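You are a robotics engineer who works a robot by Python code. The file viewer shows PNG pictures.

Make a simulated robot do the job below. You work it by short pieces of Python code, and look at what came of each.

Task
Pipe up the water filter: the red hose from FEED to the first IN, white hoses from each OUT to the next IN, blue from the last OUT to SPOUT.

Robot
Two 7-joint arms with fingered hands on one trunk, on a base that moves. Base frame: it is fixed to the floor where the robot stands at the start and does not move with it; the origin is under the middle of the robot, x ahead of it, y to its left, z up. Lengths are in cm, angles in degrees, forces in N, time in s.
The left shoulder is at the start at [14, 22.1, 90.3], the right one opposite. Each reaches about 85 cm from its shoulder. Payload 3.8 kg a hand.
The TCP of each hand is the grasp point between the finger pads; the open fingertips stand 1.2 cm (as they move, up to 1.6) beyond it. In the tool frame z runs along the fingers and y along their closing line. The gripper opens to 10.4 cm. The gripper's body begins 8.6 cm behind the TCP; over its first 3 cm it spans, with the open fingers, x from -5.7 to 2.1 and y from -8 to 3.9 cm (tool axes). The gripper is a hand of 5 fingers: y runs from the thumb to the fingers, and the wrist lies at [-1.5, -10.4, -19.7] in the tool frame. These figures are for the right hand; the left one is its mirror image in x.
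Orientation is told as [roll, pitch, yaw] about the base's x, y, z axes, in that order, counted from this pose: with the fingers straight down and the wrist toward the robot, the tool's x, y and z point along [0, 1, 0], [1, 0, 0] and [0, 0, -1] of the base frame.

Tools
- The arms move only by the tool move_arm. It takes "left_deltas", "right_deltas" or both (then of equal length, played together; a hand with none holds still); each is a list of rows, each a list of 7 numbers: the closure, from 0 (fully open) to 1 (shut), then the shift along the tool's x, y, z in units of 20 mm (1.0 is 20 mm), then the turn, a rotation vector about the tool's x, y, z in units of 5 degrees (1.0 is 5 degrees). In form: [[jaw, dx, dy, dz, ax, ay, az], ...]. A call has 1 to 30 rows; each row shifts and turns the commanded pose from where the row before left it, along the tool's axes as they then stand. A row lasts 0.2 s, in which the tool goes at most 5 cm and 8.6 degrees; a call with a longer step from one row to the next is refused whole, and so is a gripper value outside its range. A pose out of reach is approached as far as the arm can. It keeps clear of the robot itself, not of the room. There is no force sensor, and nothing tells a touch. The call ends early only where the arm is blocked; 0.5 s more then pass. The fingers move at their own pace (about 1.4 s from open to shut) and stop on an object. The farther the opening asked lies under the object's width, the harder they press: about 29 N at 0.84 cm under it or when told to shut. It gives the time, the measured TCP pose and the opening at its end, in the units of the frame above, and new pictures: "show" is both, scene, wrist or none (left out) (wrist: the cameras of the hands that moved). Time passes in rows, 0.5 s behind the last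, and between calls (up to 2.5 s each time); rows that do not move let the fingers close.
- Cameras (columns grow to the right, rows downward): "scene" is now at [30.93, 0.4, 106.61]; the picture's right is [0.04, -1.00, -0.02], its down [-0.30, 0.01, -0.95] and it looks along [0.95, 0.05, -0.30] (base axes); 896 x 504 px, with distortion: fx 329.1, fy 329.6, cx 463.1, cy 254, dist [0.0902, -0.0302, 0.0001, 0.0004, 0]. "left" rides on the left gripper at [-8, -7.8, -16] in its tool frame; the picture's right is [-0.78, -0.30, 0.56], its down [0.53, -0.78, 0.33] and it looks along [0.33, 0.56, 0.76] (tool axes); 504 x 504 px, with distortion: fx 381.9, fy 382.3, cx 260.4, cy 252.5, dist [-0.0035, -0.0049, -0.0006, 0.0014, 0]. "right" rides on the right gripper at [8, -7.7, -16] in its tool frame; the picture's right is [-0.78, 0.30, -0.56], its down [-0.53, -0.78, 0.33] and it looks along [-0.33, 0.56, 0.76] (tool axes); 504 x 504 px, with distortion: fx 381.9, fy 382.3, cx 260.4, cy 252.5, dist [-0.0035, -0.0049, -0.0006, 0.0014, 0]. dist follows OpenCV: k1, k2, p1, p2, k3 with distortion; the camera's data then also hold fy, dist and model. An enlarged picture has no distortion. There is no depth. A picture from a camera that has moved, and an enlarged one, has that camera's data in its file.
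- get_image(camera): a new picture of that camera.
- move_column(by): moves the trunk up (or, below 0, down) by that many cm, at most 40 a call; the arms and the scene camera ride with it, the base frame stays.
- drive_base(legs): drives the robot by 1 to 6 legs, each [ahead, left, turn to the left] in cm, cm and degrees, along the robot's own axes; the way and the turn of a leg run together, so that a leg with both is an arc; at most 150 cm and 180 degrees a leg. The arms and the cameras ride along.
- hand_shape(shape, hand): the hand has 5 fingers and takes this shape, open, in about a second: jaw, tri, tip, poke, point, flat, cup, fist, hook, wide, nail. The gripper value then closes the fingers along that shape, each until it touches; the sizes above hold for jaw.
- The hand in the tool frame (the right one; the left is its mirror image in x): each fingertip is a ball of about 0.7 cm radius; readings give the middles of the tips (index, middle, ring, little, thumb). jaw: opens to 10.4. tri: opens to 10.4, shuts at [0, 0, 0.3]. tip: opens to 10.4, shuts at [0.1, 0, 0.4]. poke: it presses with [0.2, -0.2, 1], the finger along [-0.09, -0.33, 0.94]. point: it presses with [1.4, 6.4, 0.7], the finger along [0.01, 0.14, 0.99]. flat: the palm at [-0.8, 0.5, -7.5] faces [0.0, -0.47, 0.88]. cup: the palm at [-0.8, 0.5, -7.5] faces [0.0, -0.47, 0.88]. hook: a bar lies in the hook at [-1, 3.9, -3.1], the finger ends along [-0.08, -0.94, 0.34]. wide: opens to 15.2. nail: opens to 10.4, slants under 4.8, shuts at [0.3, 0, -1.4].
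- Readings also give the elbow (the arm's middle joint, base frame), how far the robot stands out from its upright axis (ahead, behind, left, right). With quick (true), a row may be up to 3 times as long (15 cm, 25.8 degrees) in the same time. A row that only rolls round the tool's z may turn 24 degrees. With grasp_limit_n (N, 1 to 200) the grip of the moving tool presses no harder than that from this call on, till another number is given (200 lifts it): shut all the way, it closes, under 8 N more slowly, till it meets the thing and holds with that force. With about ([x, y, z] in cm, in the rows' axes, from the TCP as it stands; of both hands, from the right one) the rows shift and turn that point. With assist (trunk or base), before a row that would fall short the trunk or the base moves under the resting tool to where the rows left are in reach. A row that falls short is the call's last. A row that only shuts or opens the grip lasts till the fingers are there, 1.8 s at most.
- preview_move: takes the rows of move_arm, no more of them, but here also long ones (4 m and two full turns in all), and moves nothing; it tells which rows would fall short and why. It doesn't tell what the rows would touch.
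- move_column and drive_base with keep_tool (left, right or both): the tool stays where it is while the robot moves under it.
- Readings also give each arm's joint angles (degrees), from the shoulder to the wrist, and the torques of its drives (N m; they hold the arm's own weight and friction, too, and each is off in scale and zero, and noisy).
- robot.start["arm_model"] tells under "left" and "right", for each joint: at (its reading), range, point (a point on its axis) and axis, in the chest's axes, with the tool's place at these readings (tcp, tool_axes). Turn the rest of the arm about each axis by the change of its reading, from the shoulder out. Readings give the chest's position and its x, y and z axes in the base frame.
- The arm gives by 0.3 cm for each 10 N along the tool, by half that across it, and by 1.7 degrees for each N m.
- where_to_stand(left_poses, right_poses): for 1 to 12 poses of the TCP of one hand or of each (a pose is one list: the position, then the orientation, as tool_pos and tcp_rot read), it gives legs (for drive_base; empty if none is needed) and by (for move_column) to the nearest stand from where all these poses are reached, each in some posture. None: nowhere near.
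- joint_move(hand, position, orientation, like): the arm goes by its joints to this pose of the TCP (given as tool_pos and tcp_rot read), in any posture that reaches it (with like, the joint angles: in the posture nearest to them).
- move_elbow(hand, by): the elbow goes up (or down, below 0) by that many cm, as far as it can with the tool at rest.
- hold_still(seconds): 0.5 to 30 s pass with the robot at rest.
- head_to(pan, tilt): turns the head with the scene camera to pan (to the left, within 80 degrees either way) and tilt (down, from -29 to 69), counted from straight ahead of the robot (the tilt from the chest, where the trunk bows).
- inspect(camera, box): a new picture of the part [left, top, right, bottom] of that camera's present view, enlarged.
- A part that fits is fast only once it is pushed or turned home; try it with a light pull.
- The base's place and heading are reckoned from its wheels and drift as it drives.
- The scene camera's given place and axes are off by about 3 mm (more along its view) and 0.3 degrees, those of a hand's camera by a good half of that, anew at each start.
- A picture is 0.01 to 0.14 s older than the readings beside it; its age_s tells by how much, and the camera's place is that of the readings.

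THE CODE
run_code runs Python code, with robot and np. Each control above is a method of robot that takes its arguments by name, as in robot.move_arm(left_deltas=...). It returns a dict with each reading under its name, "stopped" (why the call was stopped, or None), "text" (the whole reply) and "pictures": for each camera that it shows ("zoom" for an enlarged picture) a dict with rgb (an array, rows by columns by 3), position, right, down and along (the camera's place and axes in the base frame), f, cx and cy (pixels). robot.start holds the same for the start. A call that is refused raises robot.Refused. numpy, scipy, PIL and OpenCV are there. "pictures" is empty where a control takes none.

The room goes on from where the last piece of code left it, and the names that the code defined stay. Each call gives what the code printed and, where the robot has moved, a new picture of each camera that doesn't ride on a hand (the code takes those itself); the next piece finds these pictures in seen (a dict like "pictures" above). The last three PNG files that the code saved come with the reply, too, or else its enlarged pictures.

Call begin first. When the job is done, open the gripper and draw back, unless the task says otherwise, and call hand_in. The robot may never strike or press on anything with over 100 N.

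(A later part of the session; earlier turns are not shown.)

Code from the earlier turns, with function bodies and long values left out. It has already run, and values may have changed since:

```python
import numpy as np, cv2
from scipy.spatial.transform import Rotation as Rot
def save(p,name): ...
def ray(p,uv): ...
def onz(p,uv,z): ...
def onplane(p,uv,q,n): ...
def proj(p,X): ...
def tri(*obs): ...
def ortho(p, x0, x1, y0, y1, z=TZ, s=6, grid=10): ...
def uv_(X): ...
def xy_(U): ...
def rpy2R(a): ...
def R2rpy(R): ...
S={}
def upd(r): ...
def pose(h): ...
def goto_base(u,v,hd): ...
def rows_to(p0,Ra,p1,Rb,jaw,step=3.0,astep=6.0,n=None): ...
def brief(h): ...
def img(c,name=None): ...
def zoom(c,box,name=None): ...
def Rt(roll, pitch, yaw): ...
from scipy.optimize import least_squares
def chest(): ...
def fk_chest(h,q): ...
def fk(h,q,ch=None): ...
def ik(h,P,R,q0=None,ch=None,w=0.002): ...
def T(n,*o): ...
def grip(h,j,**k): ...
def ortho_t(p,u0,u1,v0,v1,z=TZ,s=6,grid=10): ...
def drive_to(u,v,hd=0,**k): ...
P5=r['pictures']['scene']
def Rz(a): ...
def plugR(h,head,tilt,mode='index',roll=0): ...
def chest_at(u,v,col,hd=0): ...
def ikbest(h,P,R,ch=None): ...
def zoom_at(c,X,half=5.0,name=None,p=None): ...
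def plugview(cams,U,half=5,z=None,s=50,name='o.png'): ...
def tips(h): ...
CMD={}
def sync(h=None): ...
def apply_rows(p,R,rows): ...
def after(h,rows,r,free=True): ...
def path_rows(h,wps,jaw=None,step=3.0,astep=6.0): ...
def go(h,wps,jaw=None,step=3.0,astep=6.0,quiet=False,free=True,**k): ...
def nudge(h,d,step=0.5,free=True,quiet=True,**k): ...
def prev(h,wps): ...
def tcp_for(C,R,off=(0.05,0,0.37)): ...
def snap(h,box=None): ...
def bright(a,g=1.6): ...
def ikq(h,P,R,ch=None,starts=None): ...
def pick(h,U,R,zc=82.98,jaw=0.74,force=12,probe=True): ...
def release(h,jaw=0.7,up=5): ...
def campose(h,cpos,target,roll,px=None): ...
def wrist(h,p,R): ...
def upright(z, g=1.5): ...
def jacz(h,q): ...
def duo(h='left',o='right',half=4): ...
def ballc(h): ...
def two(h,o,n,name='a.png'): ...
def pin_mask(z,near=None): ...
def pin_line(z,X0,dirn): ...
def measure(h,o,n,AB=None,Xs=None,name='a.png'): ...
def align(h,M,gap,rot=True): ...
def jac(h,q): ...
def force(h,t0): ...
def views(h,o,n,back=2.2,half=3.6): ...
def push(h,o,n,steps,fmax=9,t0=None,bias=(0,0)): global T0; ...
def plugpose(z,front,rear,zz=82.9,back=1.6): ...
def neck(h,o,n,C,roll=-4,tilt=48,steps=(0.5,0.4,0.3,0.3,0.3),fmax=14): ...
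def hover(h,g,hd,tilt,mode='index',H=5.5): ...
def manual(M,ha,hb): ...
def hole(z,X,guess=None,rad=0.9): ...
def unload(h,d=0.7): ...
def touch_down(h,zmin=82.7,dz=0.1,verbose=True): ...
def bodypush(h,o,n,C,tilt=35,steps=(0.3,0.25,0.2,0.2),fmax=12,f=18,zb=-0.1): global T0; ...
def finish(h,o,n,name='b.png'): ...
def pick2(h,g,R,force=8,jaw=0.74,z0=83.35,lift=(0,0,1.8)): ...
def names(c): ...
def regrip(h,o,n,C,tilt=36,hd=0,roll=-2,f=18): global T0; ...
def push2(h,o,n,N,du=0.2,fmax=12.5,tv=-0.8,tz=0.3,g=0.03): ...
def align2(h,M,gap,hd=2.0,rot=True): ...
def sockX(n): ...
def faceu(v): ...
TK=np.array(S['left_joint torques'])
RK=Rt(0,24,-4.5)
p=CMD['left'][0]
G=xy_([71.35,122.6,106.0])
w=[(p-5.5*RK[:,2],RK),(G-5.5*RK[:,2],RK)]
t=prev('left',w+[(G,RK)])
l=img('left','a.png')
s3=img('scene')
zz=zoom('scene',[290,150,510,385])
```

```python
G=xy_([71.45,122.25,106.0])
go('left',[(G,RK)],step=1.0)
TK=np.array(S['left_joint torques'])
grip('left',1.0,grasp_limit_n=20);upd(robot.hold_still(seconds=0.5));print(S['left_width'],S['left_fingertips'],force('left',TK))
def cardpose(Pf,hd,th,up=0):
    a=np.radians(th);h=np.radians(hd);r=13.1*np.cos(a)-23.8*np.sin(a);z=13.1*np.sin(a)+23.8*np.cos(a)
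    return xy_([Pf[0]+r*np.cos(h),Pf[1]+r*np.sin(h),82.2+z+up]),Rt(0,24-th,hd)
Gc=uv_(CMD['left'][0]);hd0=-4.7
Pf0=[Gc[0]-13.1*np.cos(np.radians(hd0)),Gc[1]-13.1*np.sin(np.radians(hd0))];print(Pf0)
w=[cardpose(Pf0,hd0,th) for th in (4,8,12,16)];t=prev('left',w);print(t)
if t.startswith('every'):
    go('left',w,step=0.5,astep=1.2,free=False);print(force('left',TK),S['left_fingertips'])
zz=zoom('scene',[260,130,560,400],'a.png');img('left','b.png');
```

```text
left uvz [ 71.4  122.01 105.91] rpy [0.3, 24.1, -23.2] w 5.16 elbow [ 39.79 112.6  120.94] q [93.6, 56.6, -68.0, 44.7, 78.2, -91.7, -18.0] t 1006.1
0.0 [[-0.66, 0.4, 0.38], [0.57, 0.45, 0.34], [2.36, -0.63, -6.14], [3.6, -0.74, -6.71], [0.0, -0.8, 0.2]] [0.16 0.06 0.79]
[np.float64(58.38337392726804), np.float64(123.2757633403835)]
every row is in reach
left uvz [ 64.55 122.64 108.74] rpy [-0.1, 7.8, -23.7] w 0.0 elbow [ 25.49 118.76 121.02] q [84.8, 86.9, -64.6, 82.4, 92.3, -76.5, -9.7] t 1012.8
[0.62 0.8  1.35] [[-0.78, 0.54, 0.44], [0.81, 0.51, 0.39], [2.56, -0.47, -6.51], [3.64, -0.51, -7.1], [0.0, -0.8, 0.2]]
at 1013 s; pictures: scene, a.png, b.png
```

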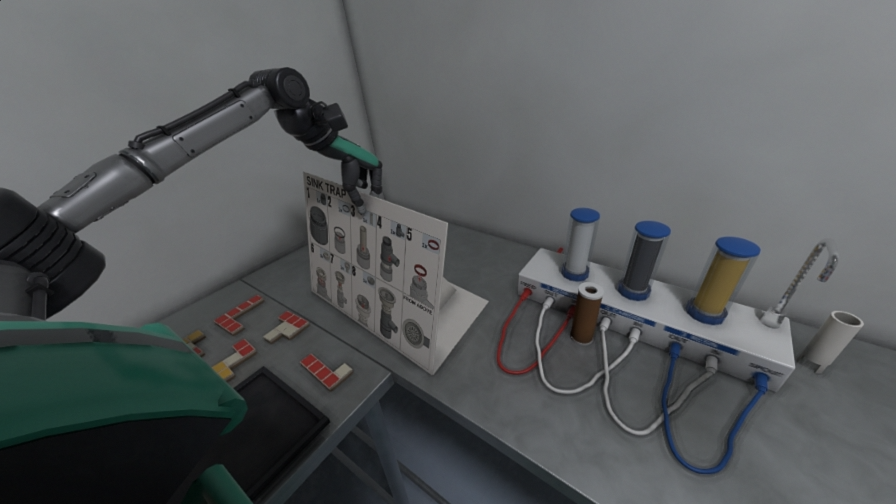

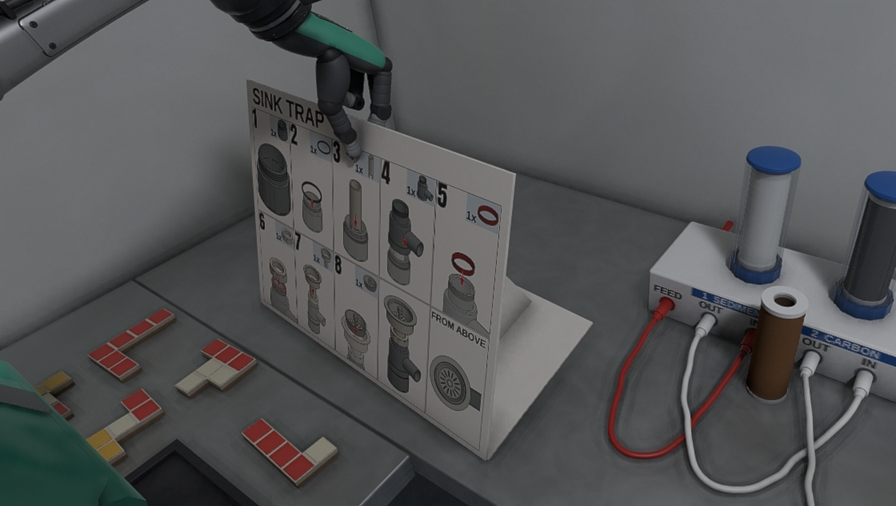

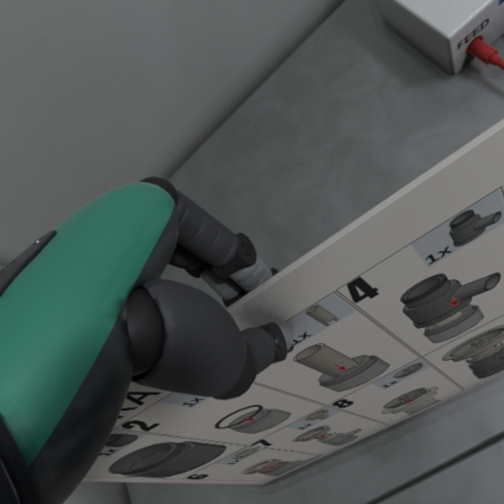

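```python
nudge('left',[0,0,1.2],step=0.25,free=False);upd(robot.hold_still(seconds=2));print(force('left',TK),S['left_fingertips'],uv_(pose('left')[0]))
zz=zoom('scene',[280,150,540,400],'a.png')
CK={'FR':(0,-21.1,0),'FL':(0,21.1,0),'BR':(18.8,-21.1,0.2),'BL':(18.8,21.1,0.2),'TR':(14.5,-21.1,26.5),'TL':(14.5,21.1,26.5)}
def cardfit(obs,x0=(58,120,82.2,0,-10,0)):
    def W(x,k): return xy_(np.array(x[:3])+Rot.from_euler('xyz',x[3:],degrees=True).apply(CK[k]))
    f=lambda x:np.concatenate([(proj(p,W(x,k))-np.array(px)).ravel()*500/p['f'] for p,k,px in obs])
    r=least_squares(f,x0);print('front-mid',np.round(r.x[:3],2),'roll,pitch,yaw',np.round(r.x[3:],1),'res',np.round(np.abs(r.fun).max(),2))
    for k in CK: print(k,uv_(W(r.x,k)),end='; ')
    print();return r.x
```

```text
[0.6  1.01 1.63] [[-0.8, 0.42, 0.42], [0.96, 0.39, 0.39], [2.56, -0.47, -6.51], [3.64, -0.51, -7.1], [0.12, -0.8, 0.25]] [ 64.51 122.47 109.93]
at 1016 s; pictures: scene, a.png
```

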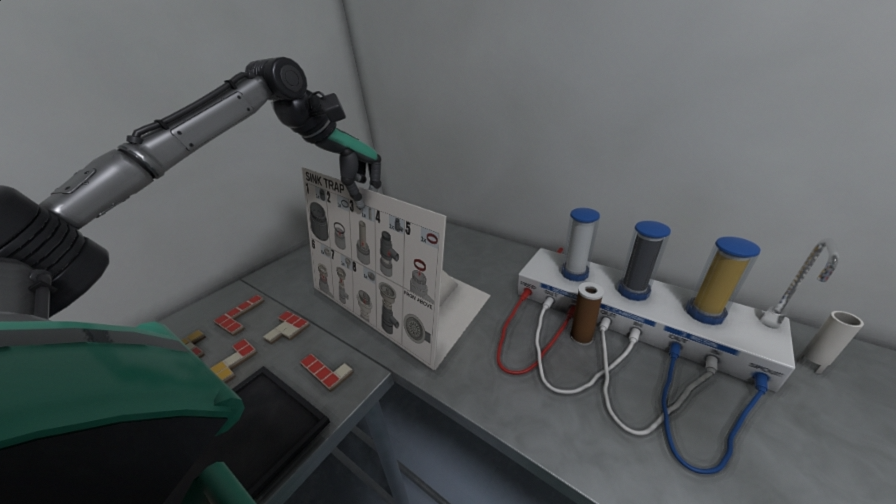

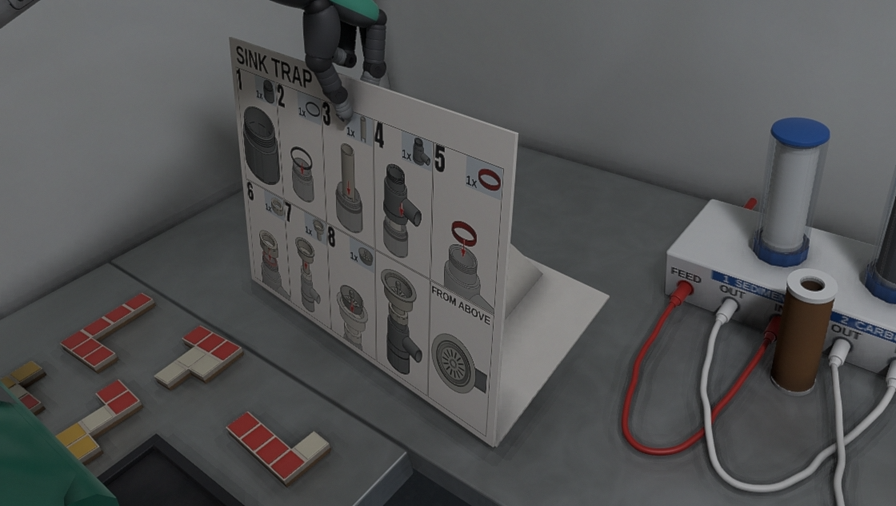

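```python
x_=cardfit([(zz,'FR',(495,447)),(zz,'FL',(252,280)),(zz,'BR',(609,296)),(zz,'TR',(517,133)),(zz,'TL',(229,37))])
```

```text
front-mid [ 58.56 123.44  83.16] roll,pitch,yaw [ -0.7 -15.7  -3.6] res 1.31
FR [ 57.18 102.39  83.41]; FL [ 59.95 144.49  82.9 ]; BR [ 75.19 101.26  88.69]; BL [ 77.96 143.37  88.17]; TR [ 63.97 102.3  112.85]; TL [ 66.75 144.41 112.33];
at 1016 s; pictures: none, as the robot has not moved
```

```python
w=[cardpose([57.3,119],0,16,1.3),cardpose([57.0,110],0,16,1.3)]
t=prev('left',w+[cardpose([57.0,84.7],0,16,1.3),cardpose([57.5,84.7],0,4,0)]);print(t)
go('left',w,step=0.4,astep=0.5,free=False);upd(robot.hold_still(seconds=1.5))
print(force('left',TK),S['left_fingertips'])
zz=zoom('scene',[310,160,620,440],'a.png')
```

```text
every row is in reach
left uvz [ 63.16 109.92 110.05] rpy [-0.1, 7.8, -19.0] w 0.0 elbow [ 24.87 118.8  121.52] q [83.7, 88.1, -61.5, 107.1, 85.5, -79.1, 18.9] t 1023.6
[2.24 2.53 1.05] [[-1.0, 0.4, 0.43], [0.95, 0.44, 0.36], [2.56, -0.47, -6.51], [3.64, -0.51, -7.1], [-0.02, -0.76, 0.29]]
at 1025 s; pictures: scene, a.png
```

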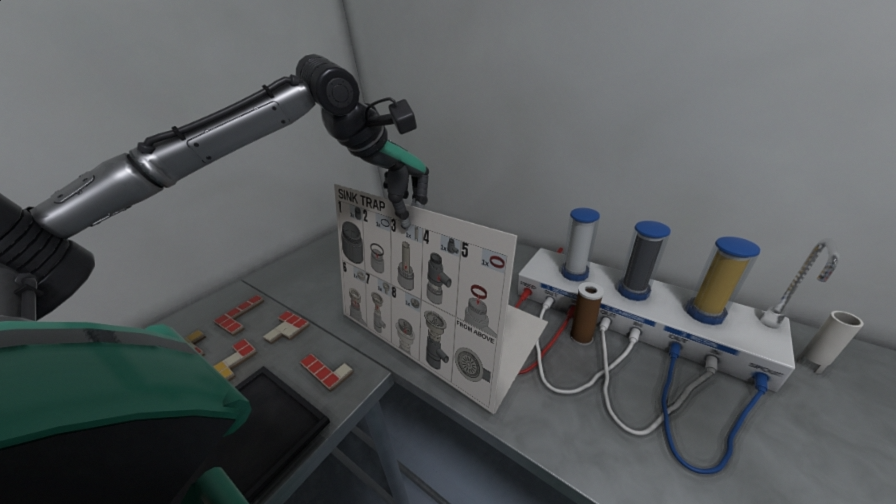

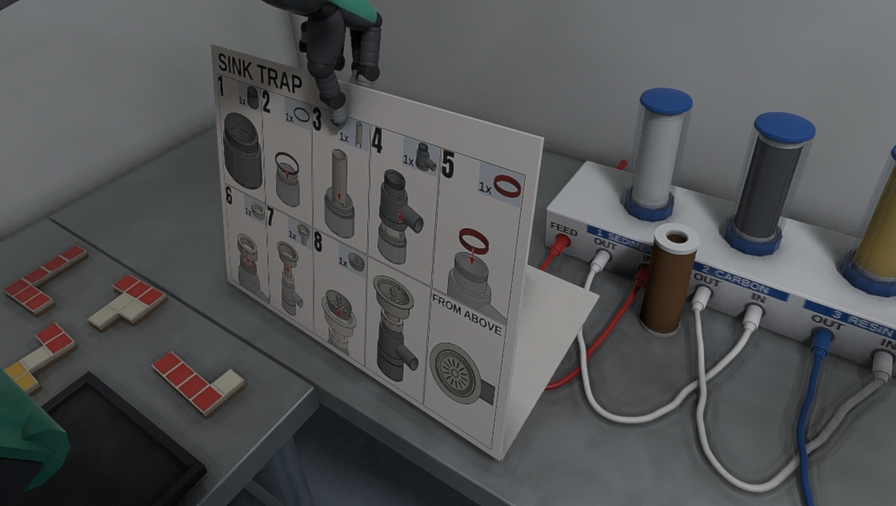

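```python
x_=cardfit([(zz,'FR',(500,460)),(zz,'FL',(228,281)),(zz,'BR',(599,296)),(zz,'TR',(543,138)),(zz,'TL',(211,44))],x0=(57,110,83,0,-15,0))
print(uv_(onz(zz,(676,237),94.85)),uv_(onz(zz,(547,247),82.2)))
```

```text
front-mid [ 56.89 109.65  83.41] roll,pitch,yaw [ -2.9 -15.   -2.7] res 1.34
FR [55.63 88.61 84.44]; FL [ 58.15 130.68  82.37]; BR [73.71 87.77 89.51]; BL [ 76.23 129.85  87.44]; TR [ 62.83  89.62 113.76]; TL [ 65.35 131.7  111.69]; 
[80.7  82.89 94.85] [85.65 99.43 82.2 ]
at 1025 s; pictures: none, as the robot has not moved
```

```python
go('left',[cardpose([57.0,110],0,16,2.6)],step=0.25,astep=0.5,free=False,quiet=True);upd(robot.hold_still(seconds=1.5))
z_a=zoom('scene',[310,160,620,440])
go('left',[cardpose([56.8,106],0.5,16,2.6)],step=0.35,astep=0.5,free=False);upd(robot.hold_still(seconds=1.5))
print(force('left',TK),S['left_fingertips'])
zz=zoom('scene',[310,160,620,440],'a.png');save(z_a['rgb'],'b.png')
```

```text
left uvz [ 62.94 106.   111.23] rpy [-0.1, 7.8, -18.4] w 0.0 elbow [ 26.36 118.78 121.22] q [84.4, 85.2, -59.5, 111.7, 83.8, -82.8, 26.2] t 1031.1
[2.61 2.2  0.54] [[-0.8, 0.3, 0.38], [1.15, 0.61, 0.48], [2.56, -0.47, -6.51], [3.64, -0.51, -7.1], [0.44, -0.72, 0.31]]
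at 1033 s; pictures: scene, a.png, b.png
```

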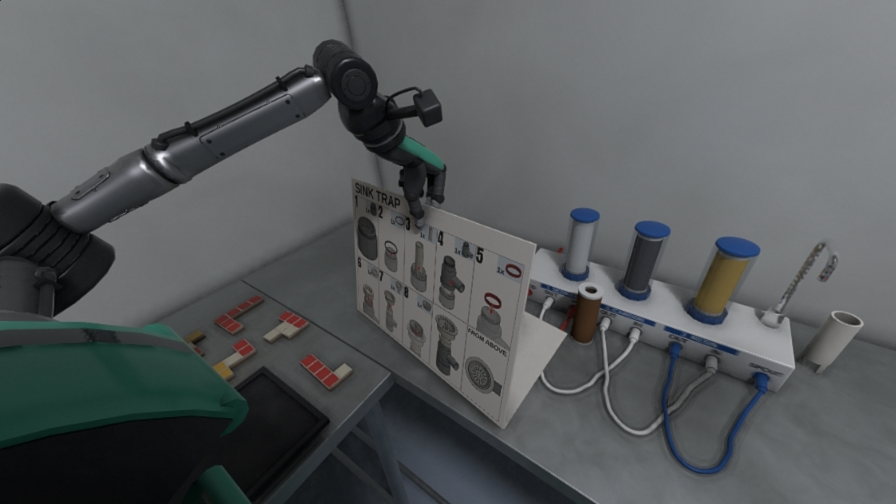

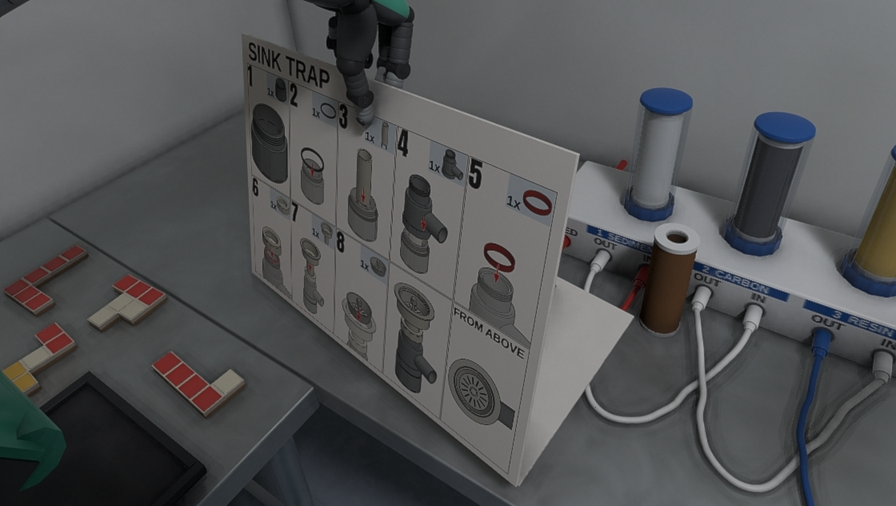

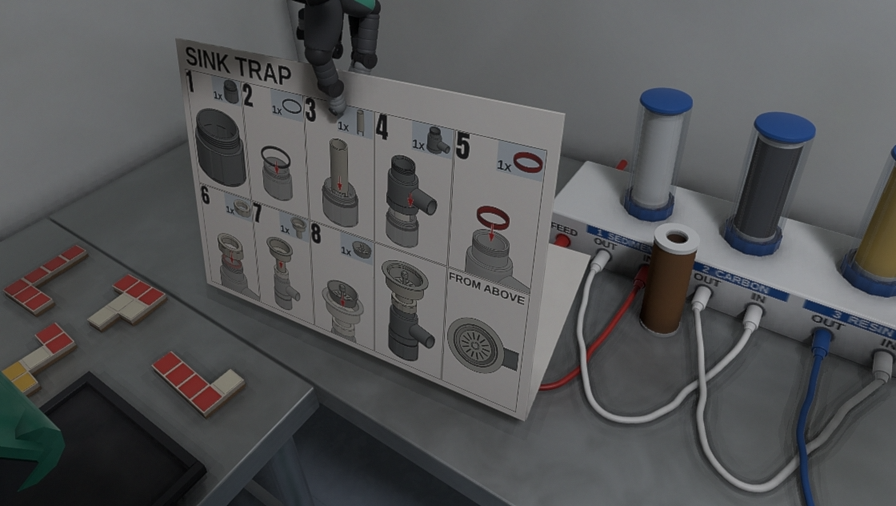

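```python
x_=cardfit([(z_a,'FR',(525,419)),(z_a,'FL',(208,281)),(z_a,'BR',(593,251)),(z_a,'TR',(565,114)),(z_a,'TL',(175,39))],x0=(57,110,83,0,-15,0))
x_=cardfit([(zz,'FR',(517,486)),(zz,'FL',(252,273)),(zz,'BR',(633,317)),(zz,'TR',(578,154)),(zz,'TL',(242,34))],x0=(57,110,83,0,-15,0))
print(zz.get('age_s'),z_a.get('age_s'))
```

```text
front-mid [ 58.17 109.63  84.38] roll,pitch,yaw [ -0.5 -18.2   6.5] res 3.19
FR [60.51 88.66 84.54]; FL [ 55.82 130.6   84.21]; BR [78.19 90.69 90.61]; BL [ 73.5  132.62  90.28]; TR [ 65.95  89.5  114.25]; TL [ 61.25 131.44 113.92]; 
front-mid [ 57.04 106.88  84.41] roll,pitch,yaw [ -2.2 -15.7  -7.6] res 1.26
FR [54.04 86.01 85.18]; FL [ 60.04 127.75  83.64]; BR [71.93 83.63 90.47]; BL [ 77.92 125.38  88.93]; TR [ 60.89  86.11 114.6 ]; TL [ 66.89 127.85 113.06]; 
0.077 0.098
at 1033 s; pictures: none, as the robot has not moved
```

```python
go('left',[cardpose([55.6,106],0.5,16,2.2)],step=0.15,astep=0.5,free=False,quiet=True)
ims=[]
for i in range(12):
    upd(robot.hold_still(seconds=0.5));p=img('scene');im=cv2.resize(p['rgb'][150:450,310:630],None,fx=1.2,fy=1.2);cv2.putText(im,'%.1f'%S['clock'],(5,20),0,0.6,(255,255,0),1);ims.append(im)
save(np.vstack([np.hstack(ims[i:i+4]) for i in (0,4,8)]),'a.png');print(S['left_fingertips']);img('left','b.png');
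```

```text
[[-0.62, 0.37, 0.41], [0.78, 0.42, 0.41], [2.56, -0.47, -6.51], [3.64, -0.51, -7.1], [0.09, -0.89, 0.29]]
at 1041 s; pictures: scene, a.png, b.png
```

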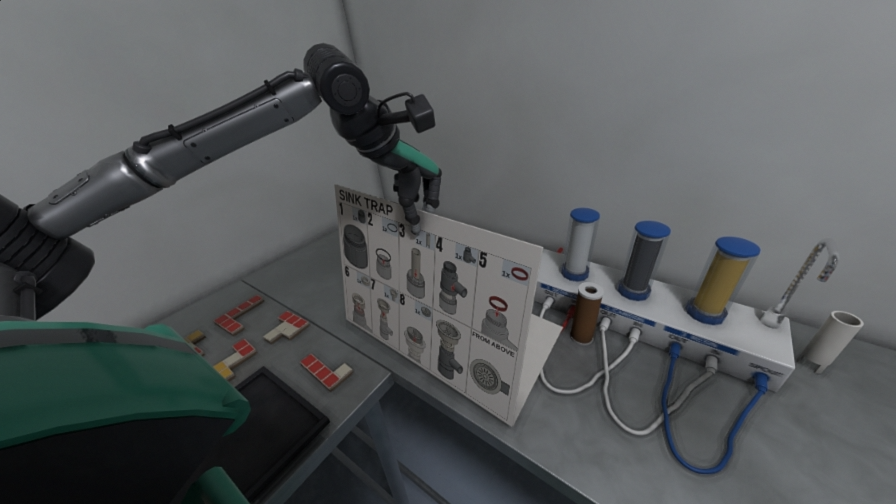

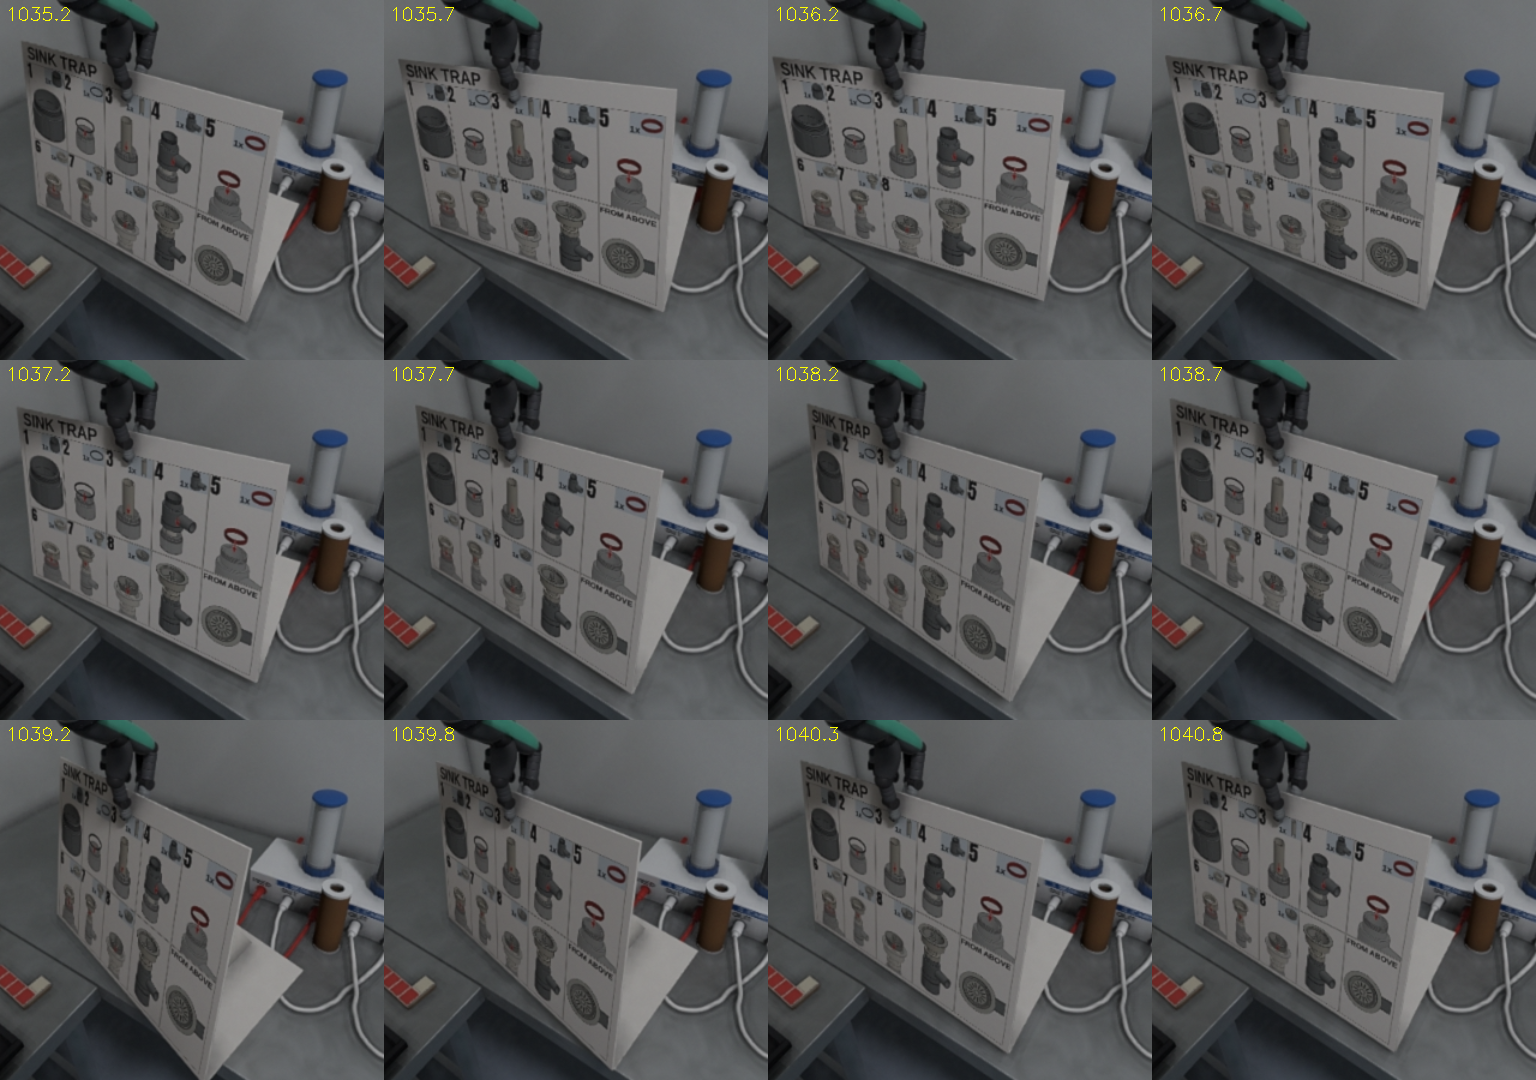

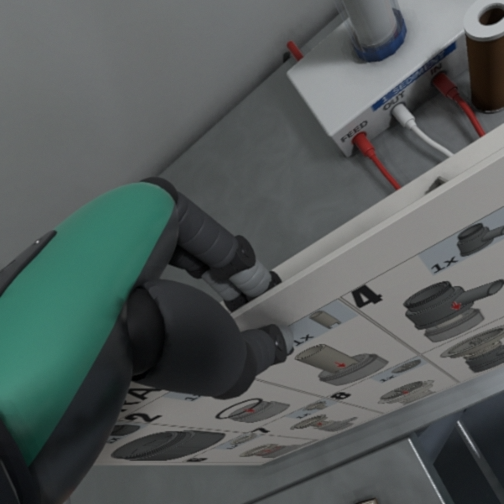

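```python
go('left',[cardpose([56.6,106.5],0.5,16,0.9),cardpose([56.8,106.5],0.5,16,0.25)],step=0.7,astep=0.5,free=False,quiet=True)
ims=[]
for i in range(4):
    print(force('left',TK));p=img('scene');im=cv2.resize(p['rgb'][150:450,310:630],None,fx=1.2,fy=1.2);cv2.putText(im,'%.1f'%S['clock'],(5,20),0,0.6,(255,255,0),1);ims.append(im);upd(robot.hold_still(seconds=0.5))
save(np.hstack(ims),'b.png');print(S['left_fingertips']);zz=zoom('scene',[310,160,620,440],'a.png')
```

```text
[ 2.75  2.04 -0.81]
[2.23 2.5  0.99]
[2.51 2.52 0.31]
[2.41 2.47 0.71]
[[-0.59, 0.29, 0.32], [0.92, 0.43, 0.43], [2.56, -0.47, -6.51], [3.64, -0.51, -7.1], [0.06, -0.87, 0.32]]
at 1044 s; pictures: scene, b.png, a.png
```

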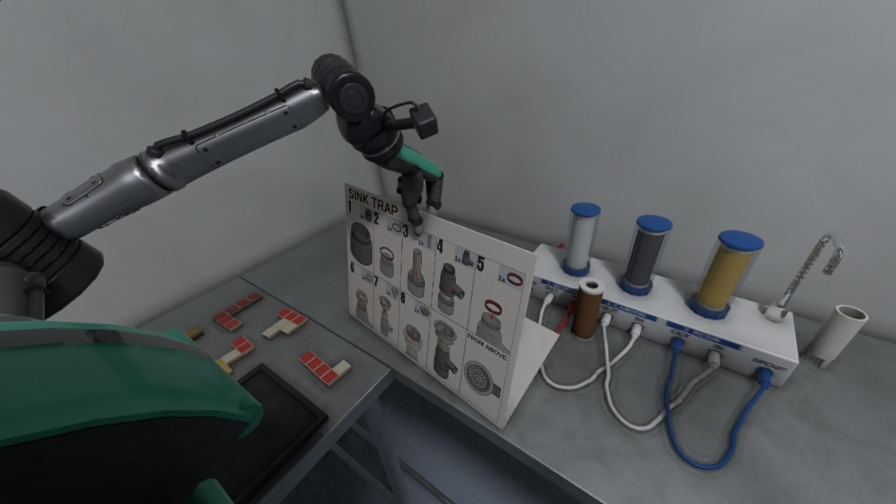

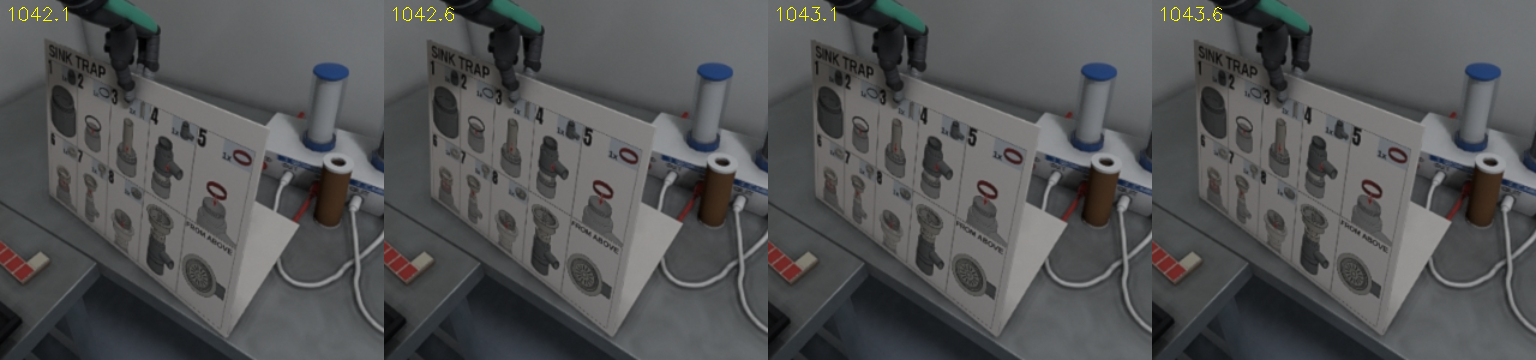

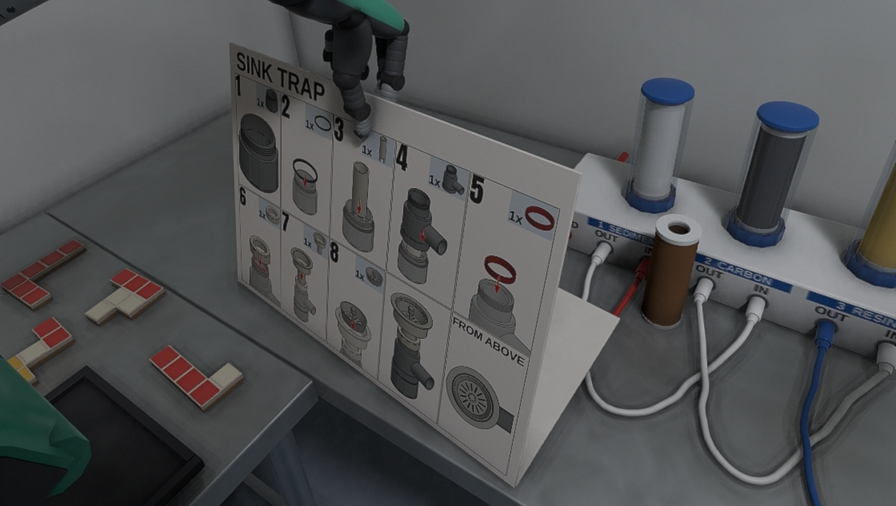

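```python
x_=cardfit([(zz,'FR',(513,486)),(zz,'FL',(238,282)),(zz,'BR',(620,318)),(zz,'TR',(582,173)),(zz,'TL',(230,42))],x0=(57,110,83,0,-15,0))
print(uv_(onz(zz,(678,228),94.85)),uv_(onz(zz,(513,486),82.2)),uv_(onz(zz,(238,282),82.2)),uv_(onz(zz,(495,506),82.2)),uv_(onz(zz,(313,380),82.2)));brief('left')
```

```text
front-mid [ 56.59 107.7   82.16] roll,pitch,yaw [ -0.1 -14.9  -4.8] res 2.18
FR [54.82 86.67 82.18]; FL [ 58.36 128.72  82.13]; BR [72.87 85.16 87.22]; BL [ 76.41 127.21  87.17]; TR [ 61.98  86.1  111.53]; TL [ 65.52 128.16 111.47]; 
[80.7  82.87 94.85] [54.67 86.84 82.2 ] [ 58.07 128.46  82.2 ] [52.32 87.25 82.2 ] [ 52.84 109.8   82.2 ]
left uvz [ 62.9  106.5  109.06] rpy [-0.1, 7.8, -18.7] w 0.0 elbow [ 25.75 118.88 120.15] q [79.5, 87.0, -56.7, 112.6, 83.5, -80.2, 25.7] t 1044.1
at 1044 s; pictures: none, as the robot has not moved
```

```python
def slideK(u,v,hd,up=0.3,th=16):
    go('left',[cardpose([u,v],hd,th,up)],step=0.35,astep=0.4,free=False,quiet=True);upd(robot.hold_still(seconds=0.5))
    print(force('left',TK),S['left_fingertips'][0],S['left_fingertips'][1],S['left_fingertips'][4],uv_(pose('left')[0]))
slideK(57.4,100.5,4)
zz=zoom('scene',[330,170,680,480],'a.png');img('left','b.png');
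```

```text
[2.72 2.94 0.35] [-0.95, 0.31, 0.37] [0.92, 0.43, 0.43] [0.01, -0.93, 0.26] [ 63.48 100.81 109.18]
at 1048 s; pictures: scene, a.png, b.png
```

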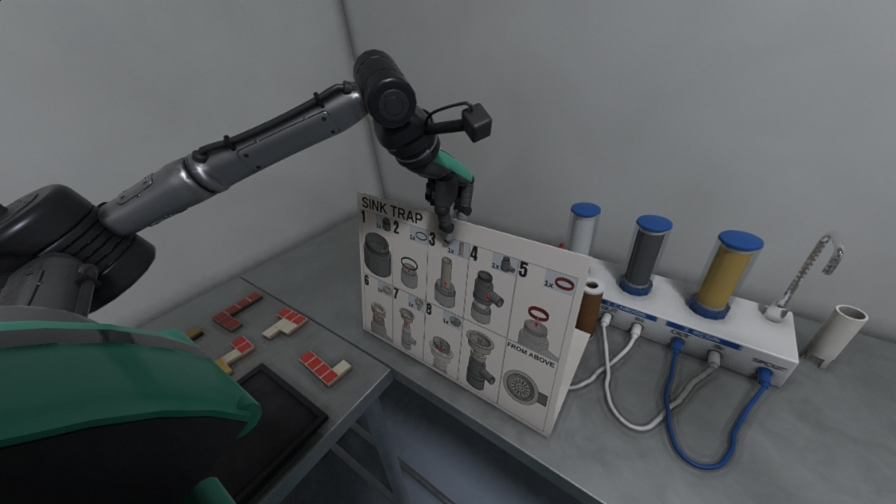

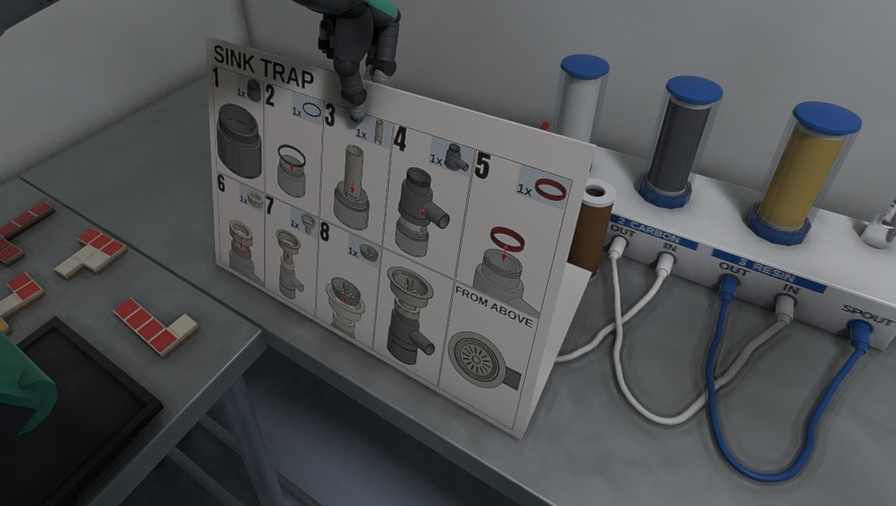

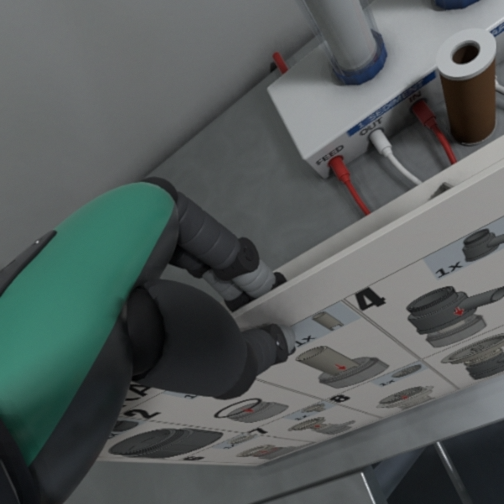

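```python
x_=cardfit([(zz,'FR',(520,439)),(zz,'FL',(216,264)),(zz,'BR',(591,271)),(zz,'TR',(595,146)),(zz,'TL',(205,37))],x0=(57,100,83,0,-15,0))
print(uv_(onz(zz,(594,190),94.85)),uv_(onz(zz,(520,439),82.2)),uv_(onz(zz,(216,264),82.2)))
```

```text
front-mid [ 57.37 101.32  82.11] roll,pitch,yaw [ -0.1 -15.9   1.1] res 2.55
FR [57.76 80.23 82.13]; FL [ 56.97 122.42  82.08]; BR [75.79 80.57 87.48]; BL [ 74.99 122.77  87.42]; TR [ 64.44  80.39 111.59]; TL [ 63.64 122.58 111.54]; 
[80.86 82.96 94.85] [57.53 80.31 82.2 ] [ 56.79 122.32  82.2 ]
at 1048 s; pictures: none, as the robot has not moved
```

```python
slideK(57.1,93,3.5,up=0.25);z_a=zoom('scene',[370,170,760,504],'b.png')
upd(robot.head_to(pan=15,tilt=33))
zz=zoom('scene',[200,140,640,440],'a.png');img('left','c.png');
```

```text
[3.79 2.16 0.1 ] [-0.84, 0.41, 0.42] [0.75, 0.28, 0.46] [-0.21, -0.92, 0.32] [ 63.16  93.25 109.03]
at 1055 s; pictures: scene, b.png, a.png, c.png
```

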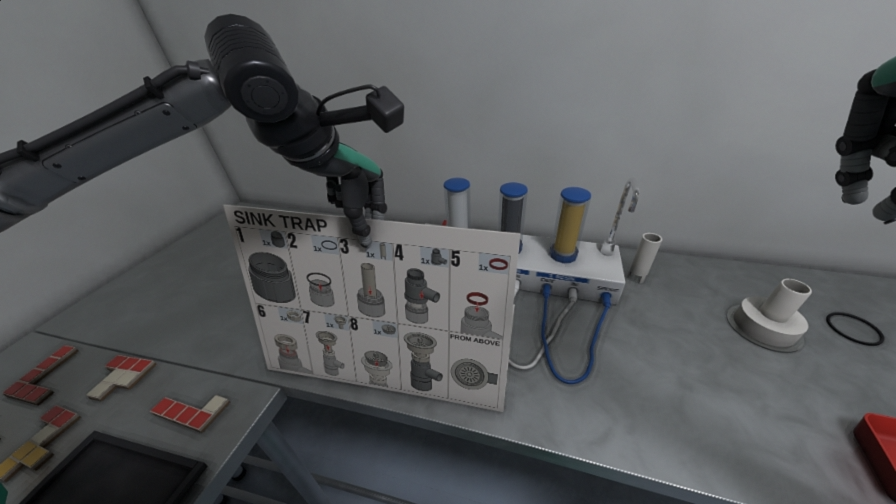

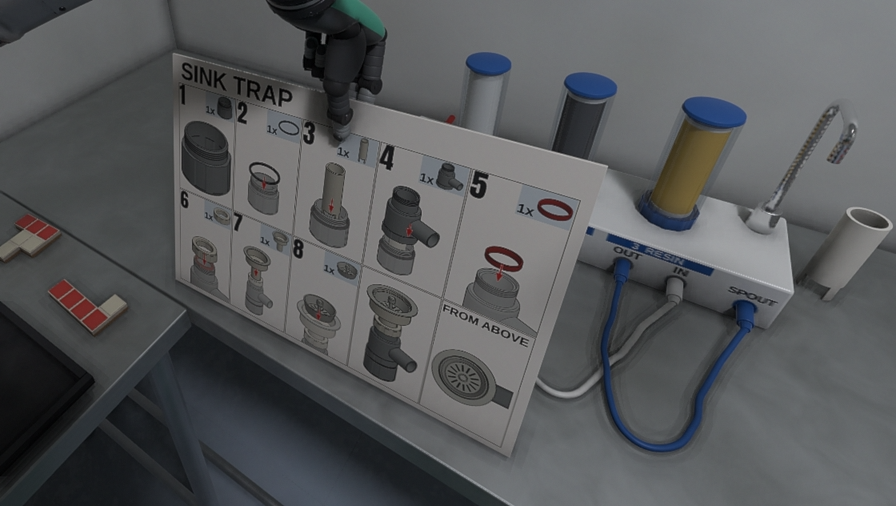

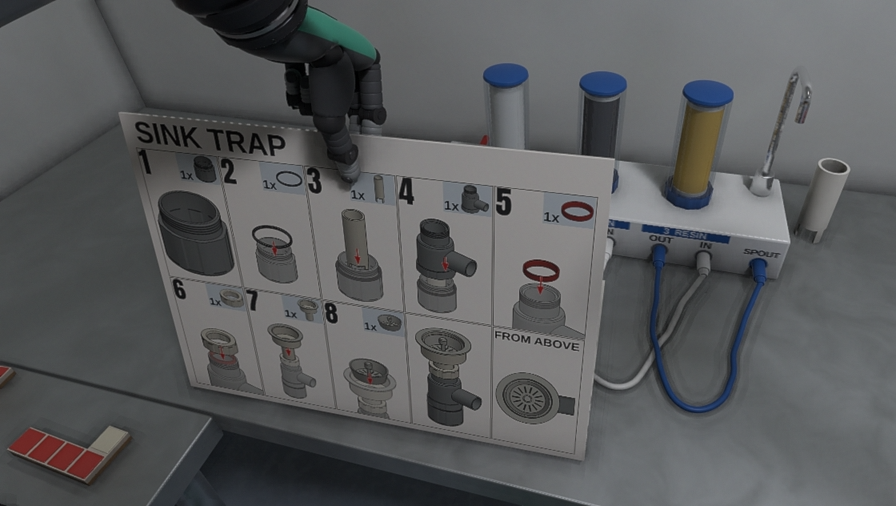

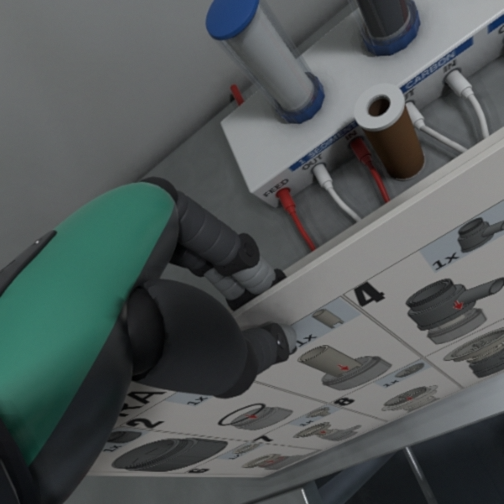

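```python
x_=cardfit([(zz,'FR',(584,460)),(zz,'FL',(191,386)),(zz,'TR',(615,159)),(zz,'TL',(119,113))],x0=(57,93,83,0,-15,0))
slideK(57.2,84.0,3.5,up=0.25)
zz=zoom('scene',[240,150,680,450],'a.png');img('left','c.png');
```

```text
front-mid [56.61 93.31 82.05] roll,pitch,yaw [ -0.1 -14.4   3.5] res 0.27
FR [57.9  72.25 82.09]; FL [ 55.31 114.37  82.01]; BR [76.02 73.37 86.97]; BL [ 73.44 115.49  86.89]; TR [ 65.33  72.76 111.37]; TL [ 62.74 114.88 111.29]; 
[3.91 1.87 1.75] [-0.96, 0.38, 0.34] [0.86, 0.42, 0.4] [-0.21, -0.92, 0.32] [ 63.21  84.15 109.1 ]
at 1061 s; pictures: scene, a.png, c.png
```

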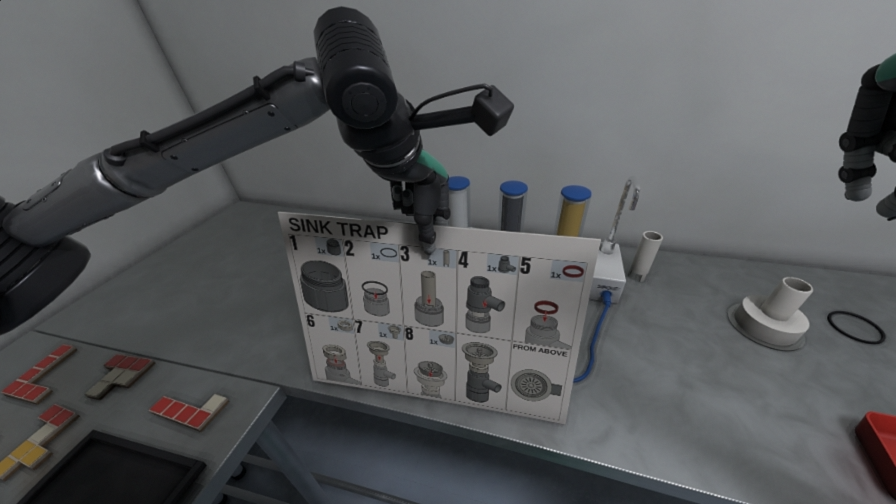

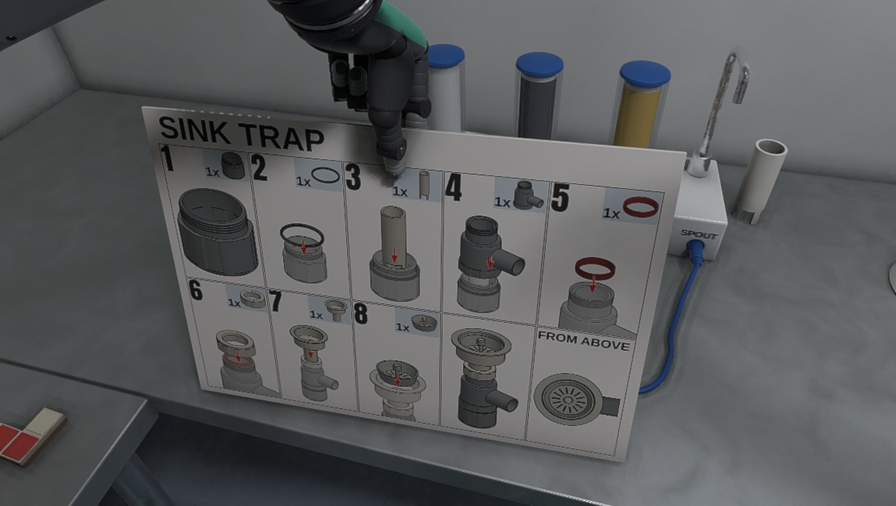

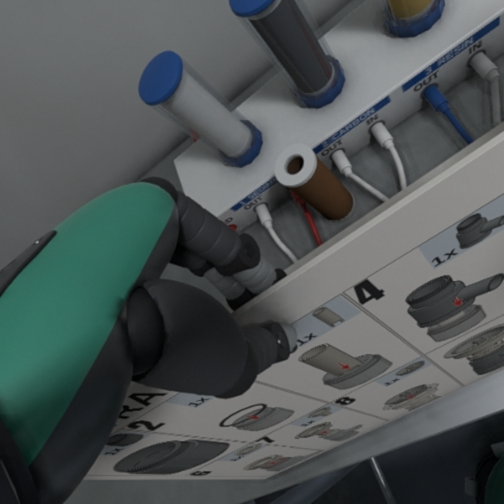

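```python
x_=cardfit([(zz,'FR',(624,462)),(zz,'FL',(201,389)),(zz,'TR',(686,152)),(zz,'TL',(141,106))],x0=(57,85,83,0,-15,0))
print('filter corner now',uv_(onz(zz,(717,261),82.2)),'top back',uv_(onz(zz,(718,161),88.9)),'tube top',uv_(onz(zz,(770,147),94)))
save(cv2.resize(P5['rgb'][180:504,270:760],None,fx=2,fy=2,interpolation=cv2.INTER_CUBIC),'a.png')
```

```text
front-mid [56.69 83.95 82.21] roll,pitch,yaw [ -0.2 -14.7   4.4] res 0.27
FR [58.27 62.91 82.29]; FL [ 55.11 104.99  82.13]; BR [76.36 64.29 87.24]; BL [ 73.19 106.37  87.08]; TR [ 65.57  63.57 111.59]; TL [ 62.4  105.65 111.44]; 
filter corner now [86.64 52.56 82.2 ] top back [98.78 53.05 88.9 ] tube top [95.66 48.62 94.  ]
at 1061 s; pictures: a.png
```

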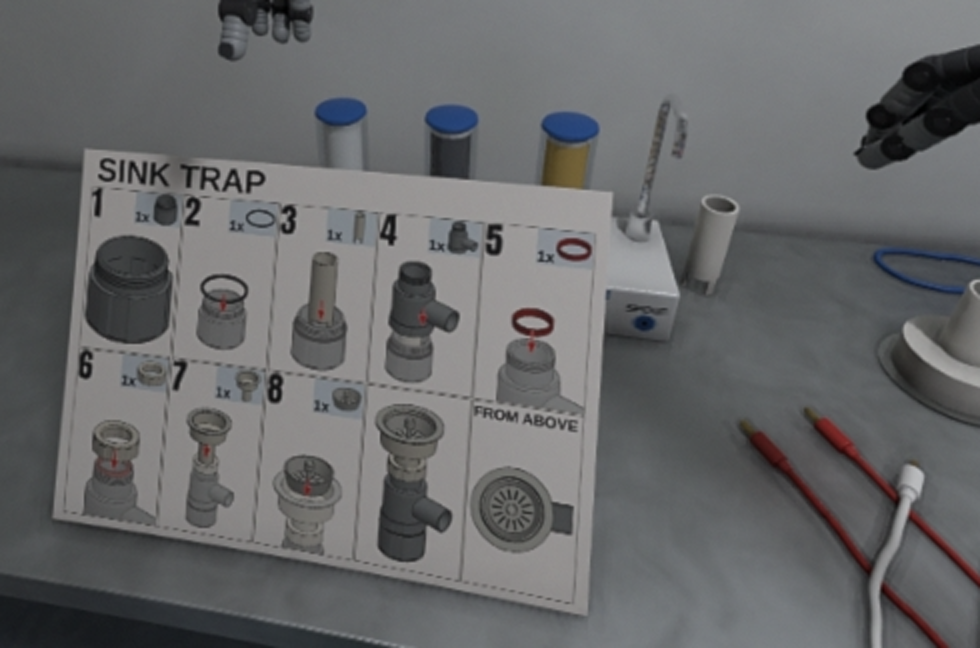

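```python
c5=lambda x,y:(270+(x+.5)/2-.5,180+(y+.5)/2-.5)
x0_=cardfit([(P5,'FR',c5(586,614)),(P5,'FL',c5(53,519)),(P5,'TR',c5(612,193)),(P5,'TL',c5(85,149))],x0=(57,85,83,0,0,0))
old=[uv_(onz(P5,c5(670,340),82.2)),uv_(onz(P5,c5(341,110),104.2)),uv_(onz(P5,c5(452,118),104.2)),uv_(onz(P5,c5(570,126),104.2)),uv_(onz(P5,c5(720,204),94))]
zS=zoom('scene',[400,150,720,330],'a.png')
print(np.array(old))
```

```text
front-mid [59.02 83.36 82.11] roll,pitch,yaw [0.1 1.  0.2] res 0.21
FR [59.1  62.26 82.06]; FL [ 58.94 104.46  82.16]; BR [77.9  62.33 81.92]; BL [ 77.75 104.53  82.02]; TR [ 74.09  62.26 108.29]; TL [ 73.93 104.46 108.39]; 
[[ 87.1   51.38  82.2 ]
 [ 92.31  87.4  104.2 ]
 [ 92.21  75.52 104.2 ]
 [ 92.17  63.72 104.2 ]
 [ 96.02  46.92  94.  ]]
at 1061 s; pictures: a.png
```

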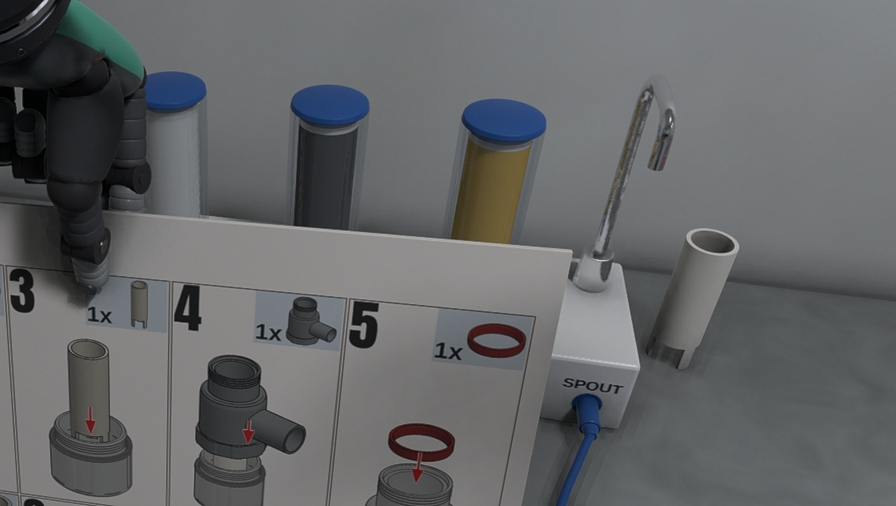

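```python
new=[uv_(onz(zS,(615,429),82.2)),uv_(onz(zS,(171,89),104.2)),uv_(onz(zS,(330,102),104.2)),uv_(onz(zS,(504,118),104.2)),uv_(onz(zS,(712,241),94))]
O,N_=np.array(old)[:,:2],np.array(new)[:,:2];print(N_)
def tf(x,P): a=np.radians(x[2]);return (np.array(P)-[90,70])@np.array([[np.cos(a),np.sin(a)],[-np.sin(a),np.cos(a)]])+[90,70]+x[:2]
r=least_squares(lambda x:(tf(x,O)-N_).ravel(),[0,0,0]);XT=r.x;print(XT,np.abs(r.fun).max())
print('card front-mid target',tf(XT,[59.02,83.36]),'cartridge orig',tf(XT,[82.6,80.4]))
```

```text
[[86.57 53.09]
 [91.27 88.61]
 [91.7  76.99]
 [91.88 65.11]
 [95.79 48.46]]
[-0.59  1.43  0.8 ] 0.3183306189131372
card front-mid target [58.25 84.36] cartridge orig [81.87 81.73]
at 1061 s; pictures: none, as the robot has not moved
```

```python
go('left',[cardpose([58.3,84.4],0.0,16,0.3)],step=0.12,astep=0.3,free=False,quiet=True);upd(robot.hold_still(seconds=0.5))
print(force('left',TK),uv_(pose('left')[0]))
zz=zoom('scene',[240,150,680,450],'a.png');img('left','c.png');
```

```text
[3.47 1.85 2.79] [ 64.3   84.17 109.27]
at 1064 s; pictures: scene, a.png, c.png
```

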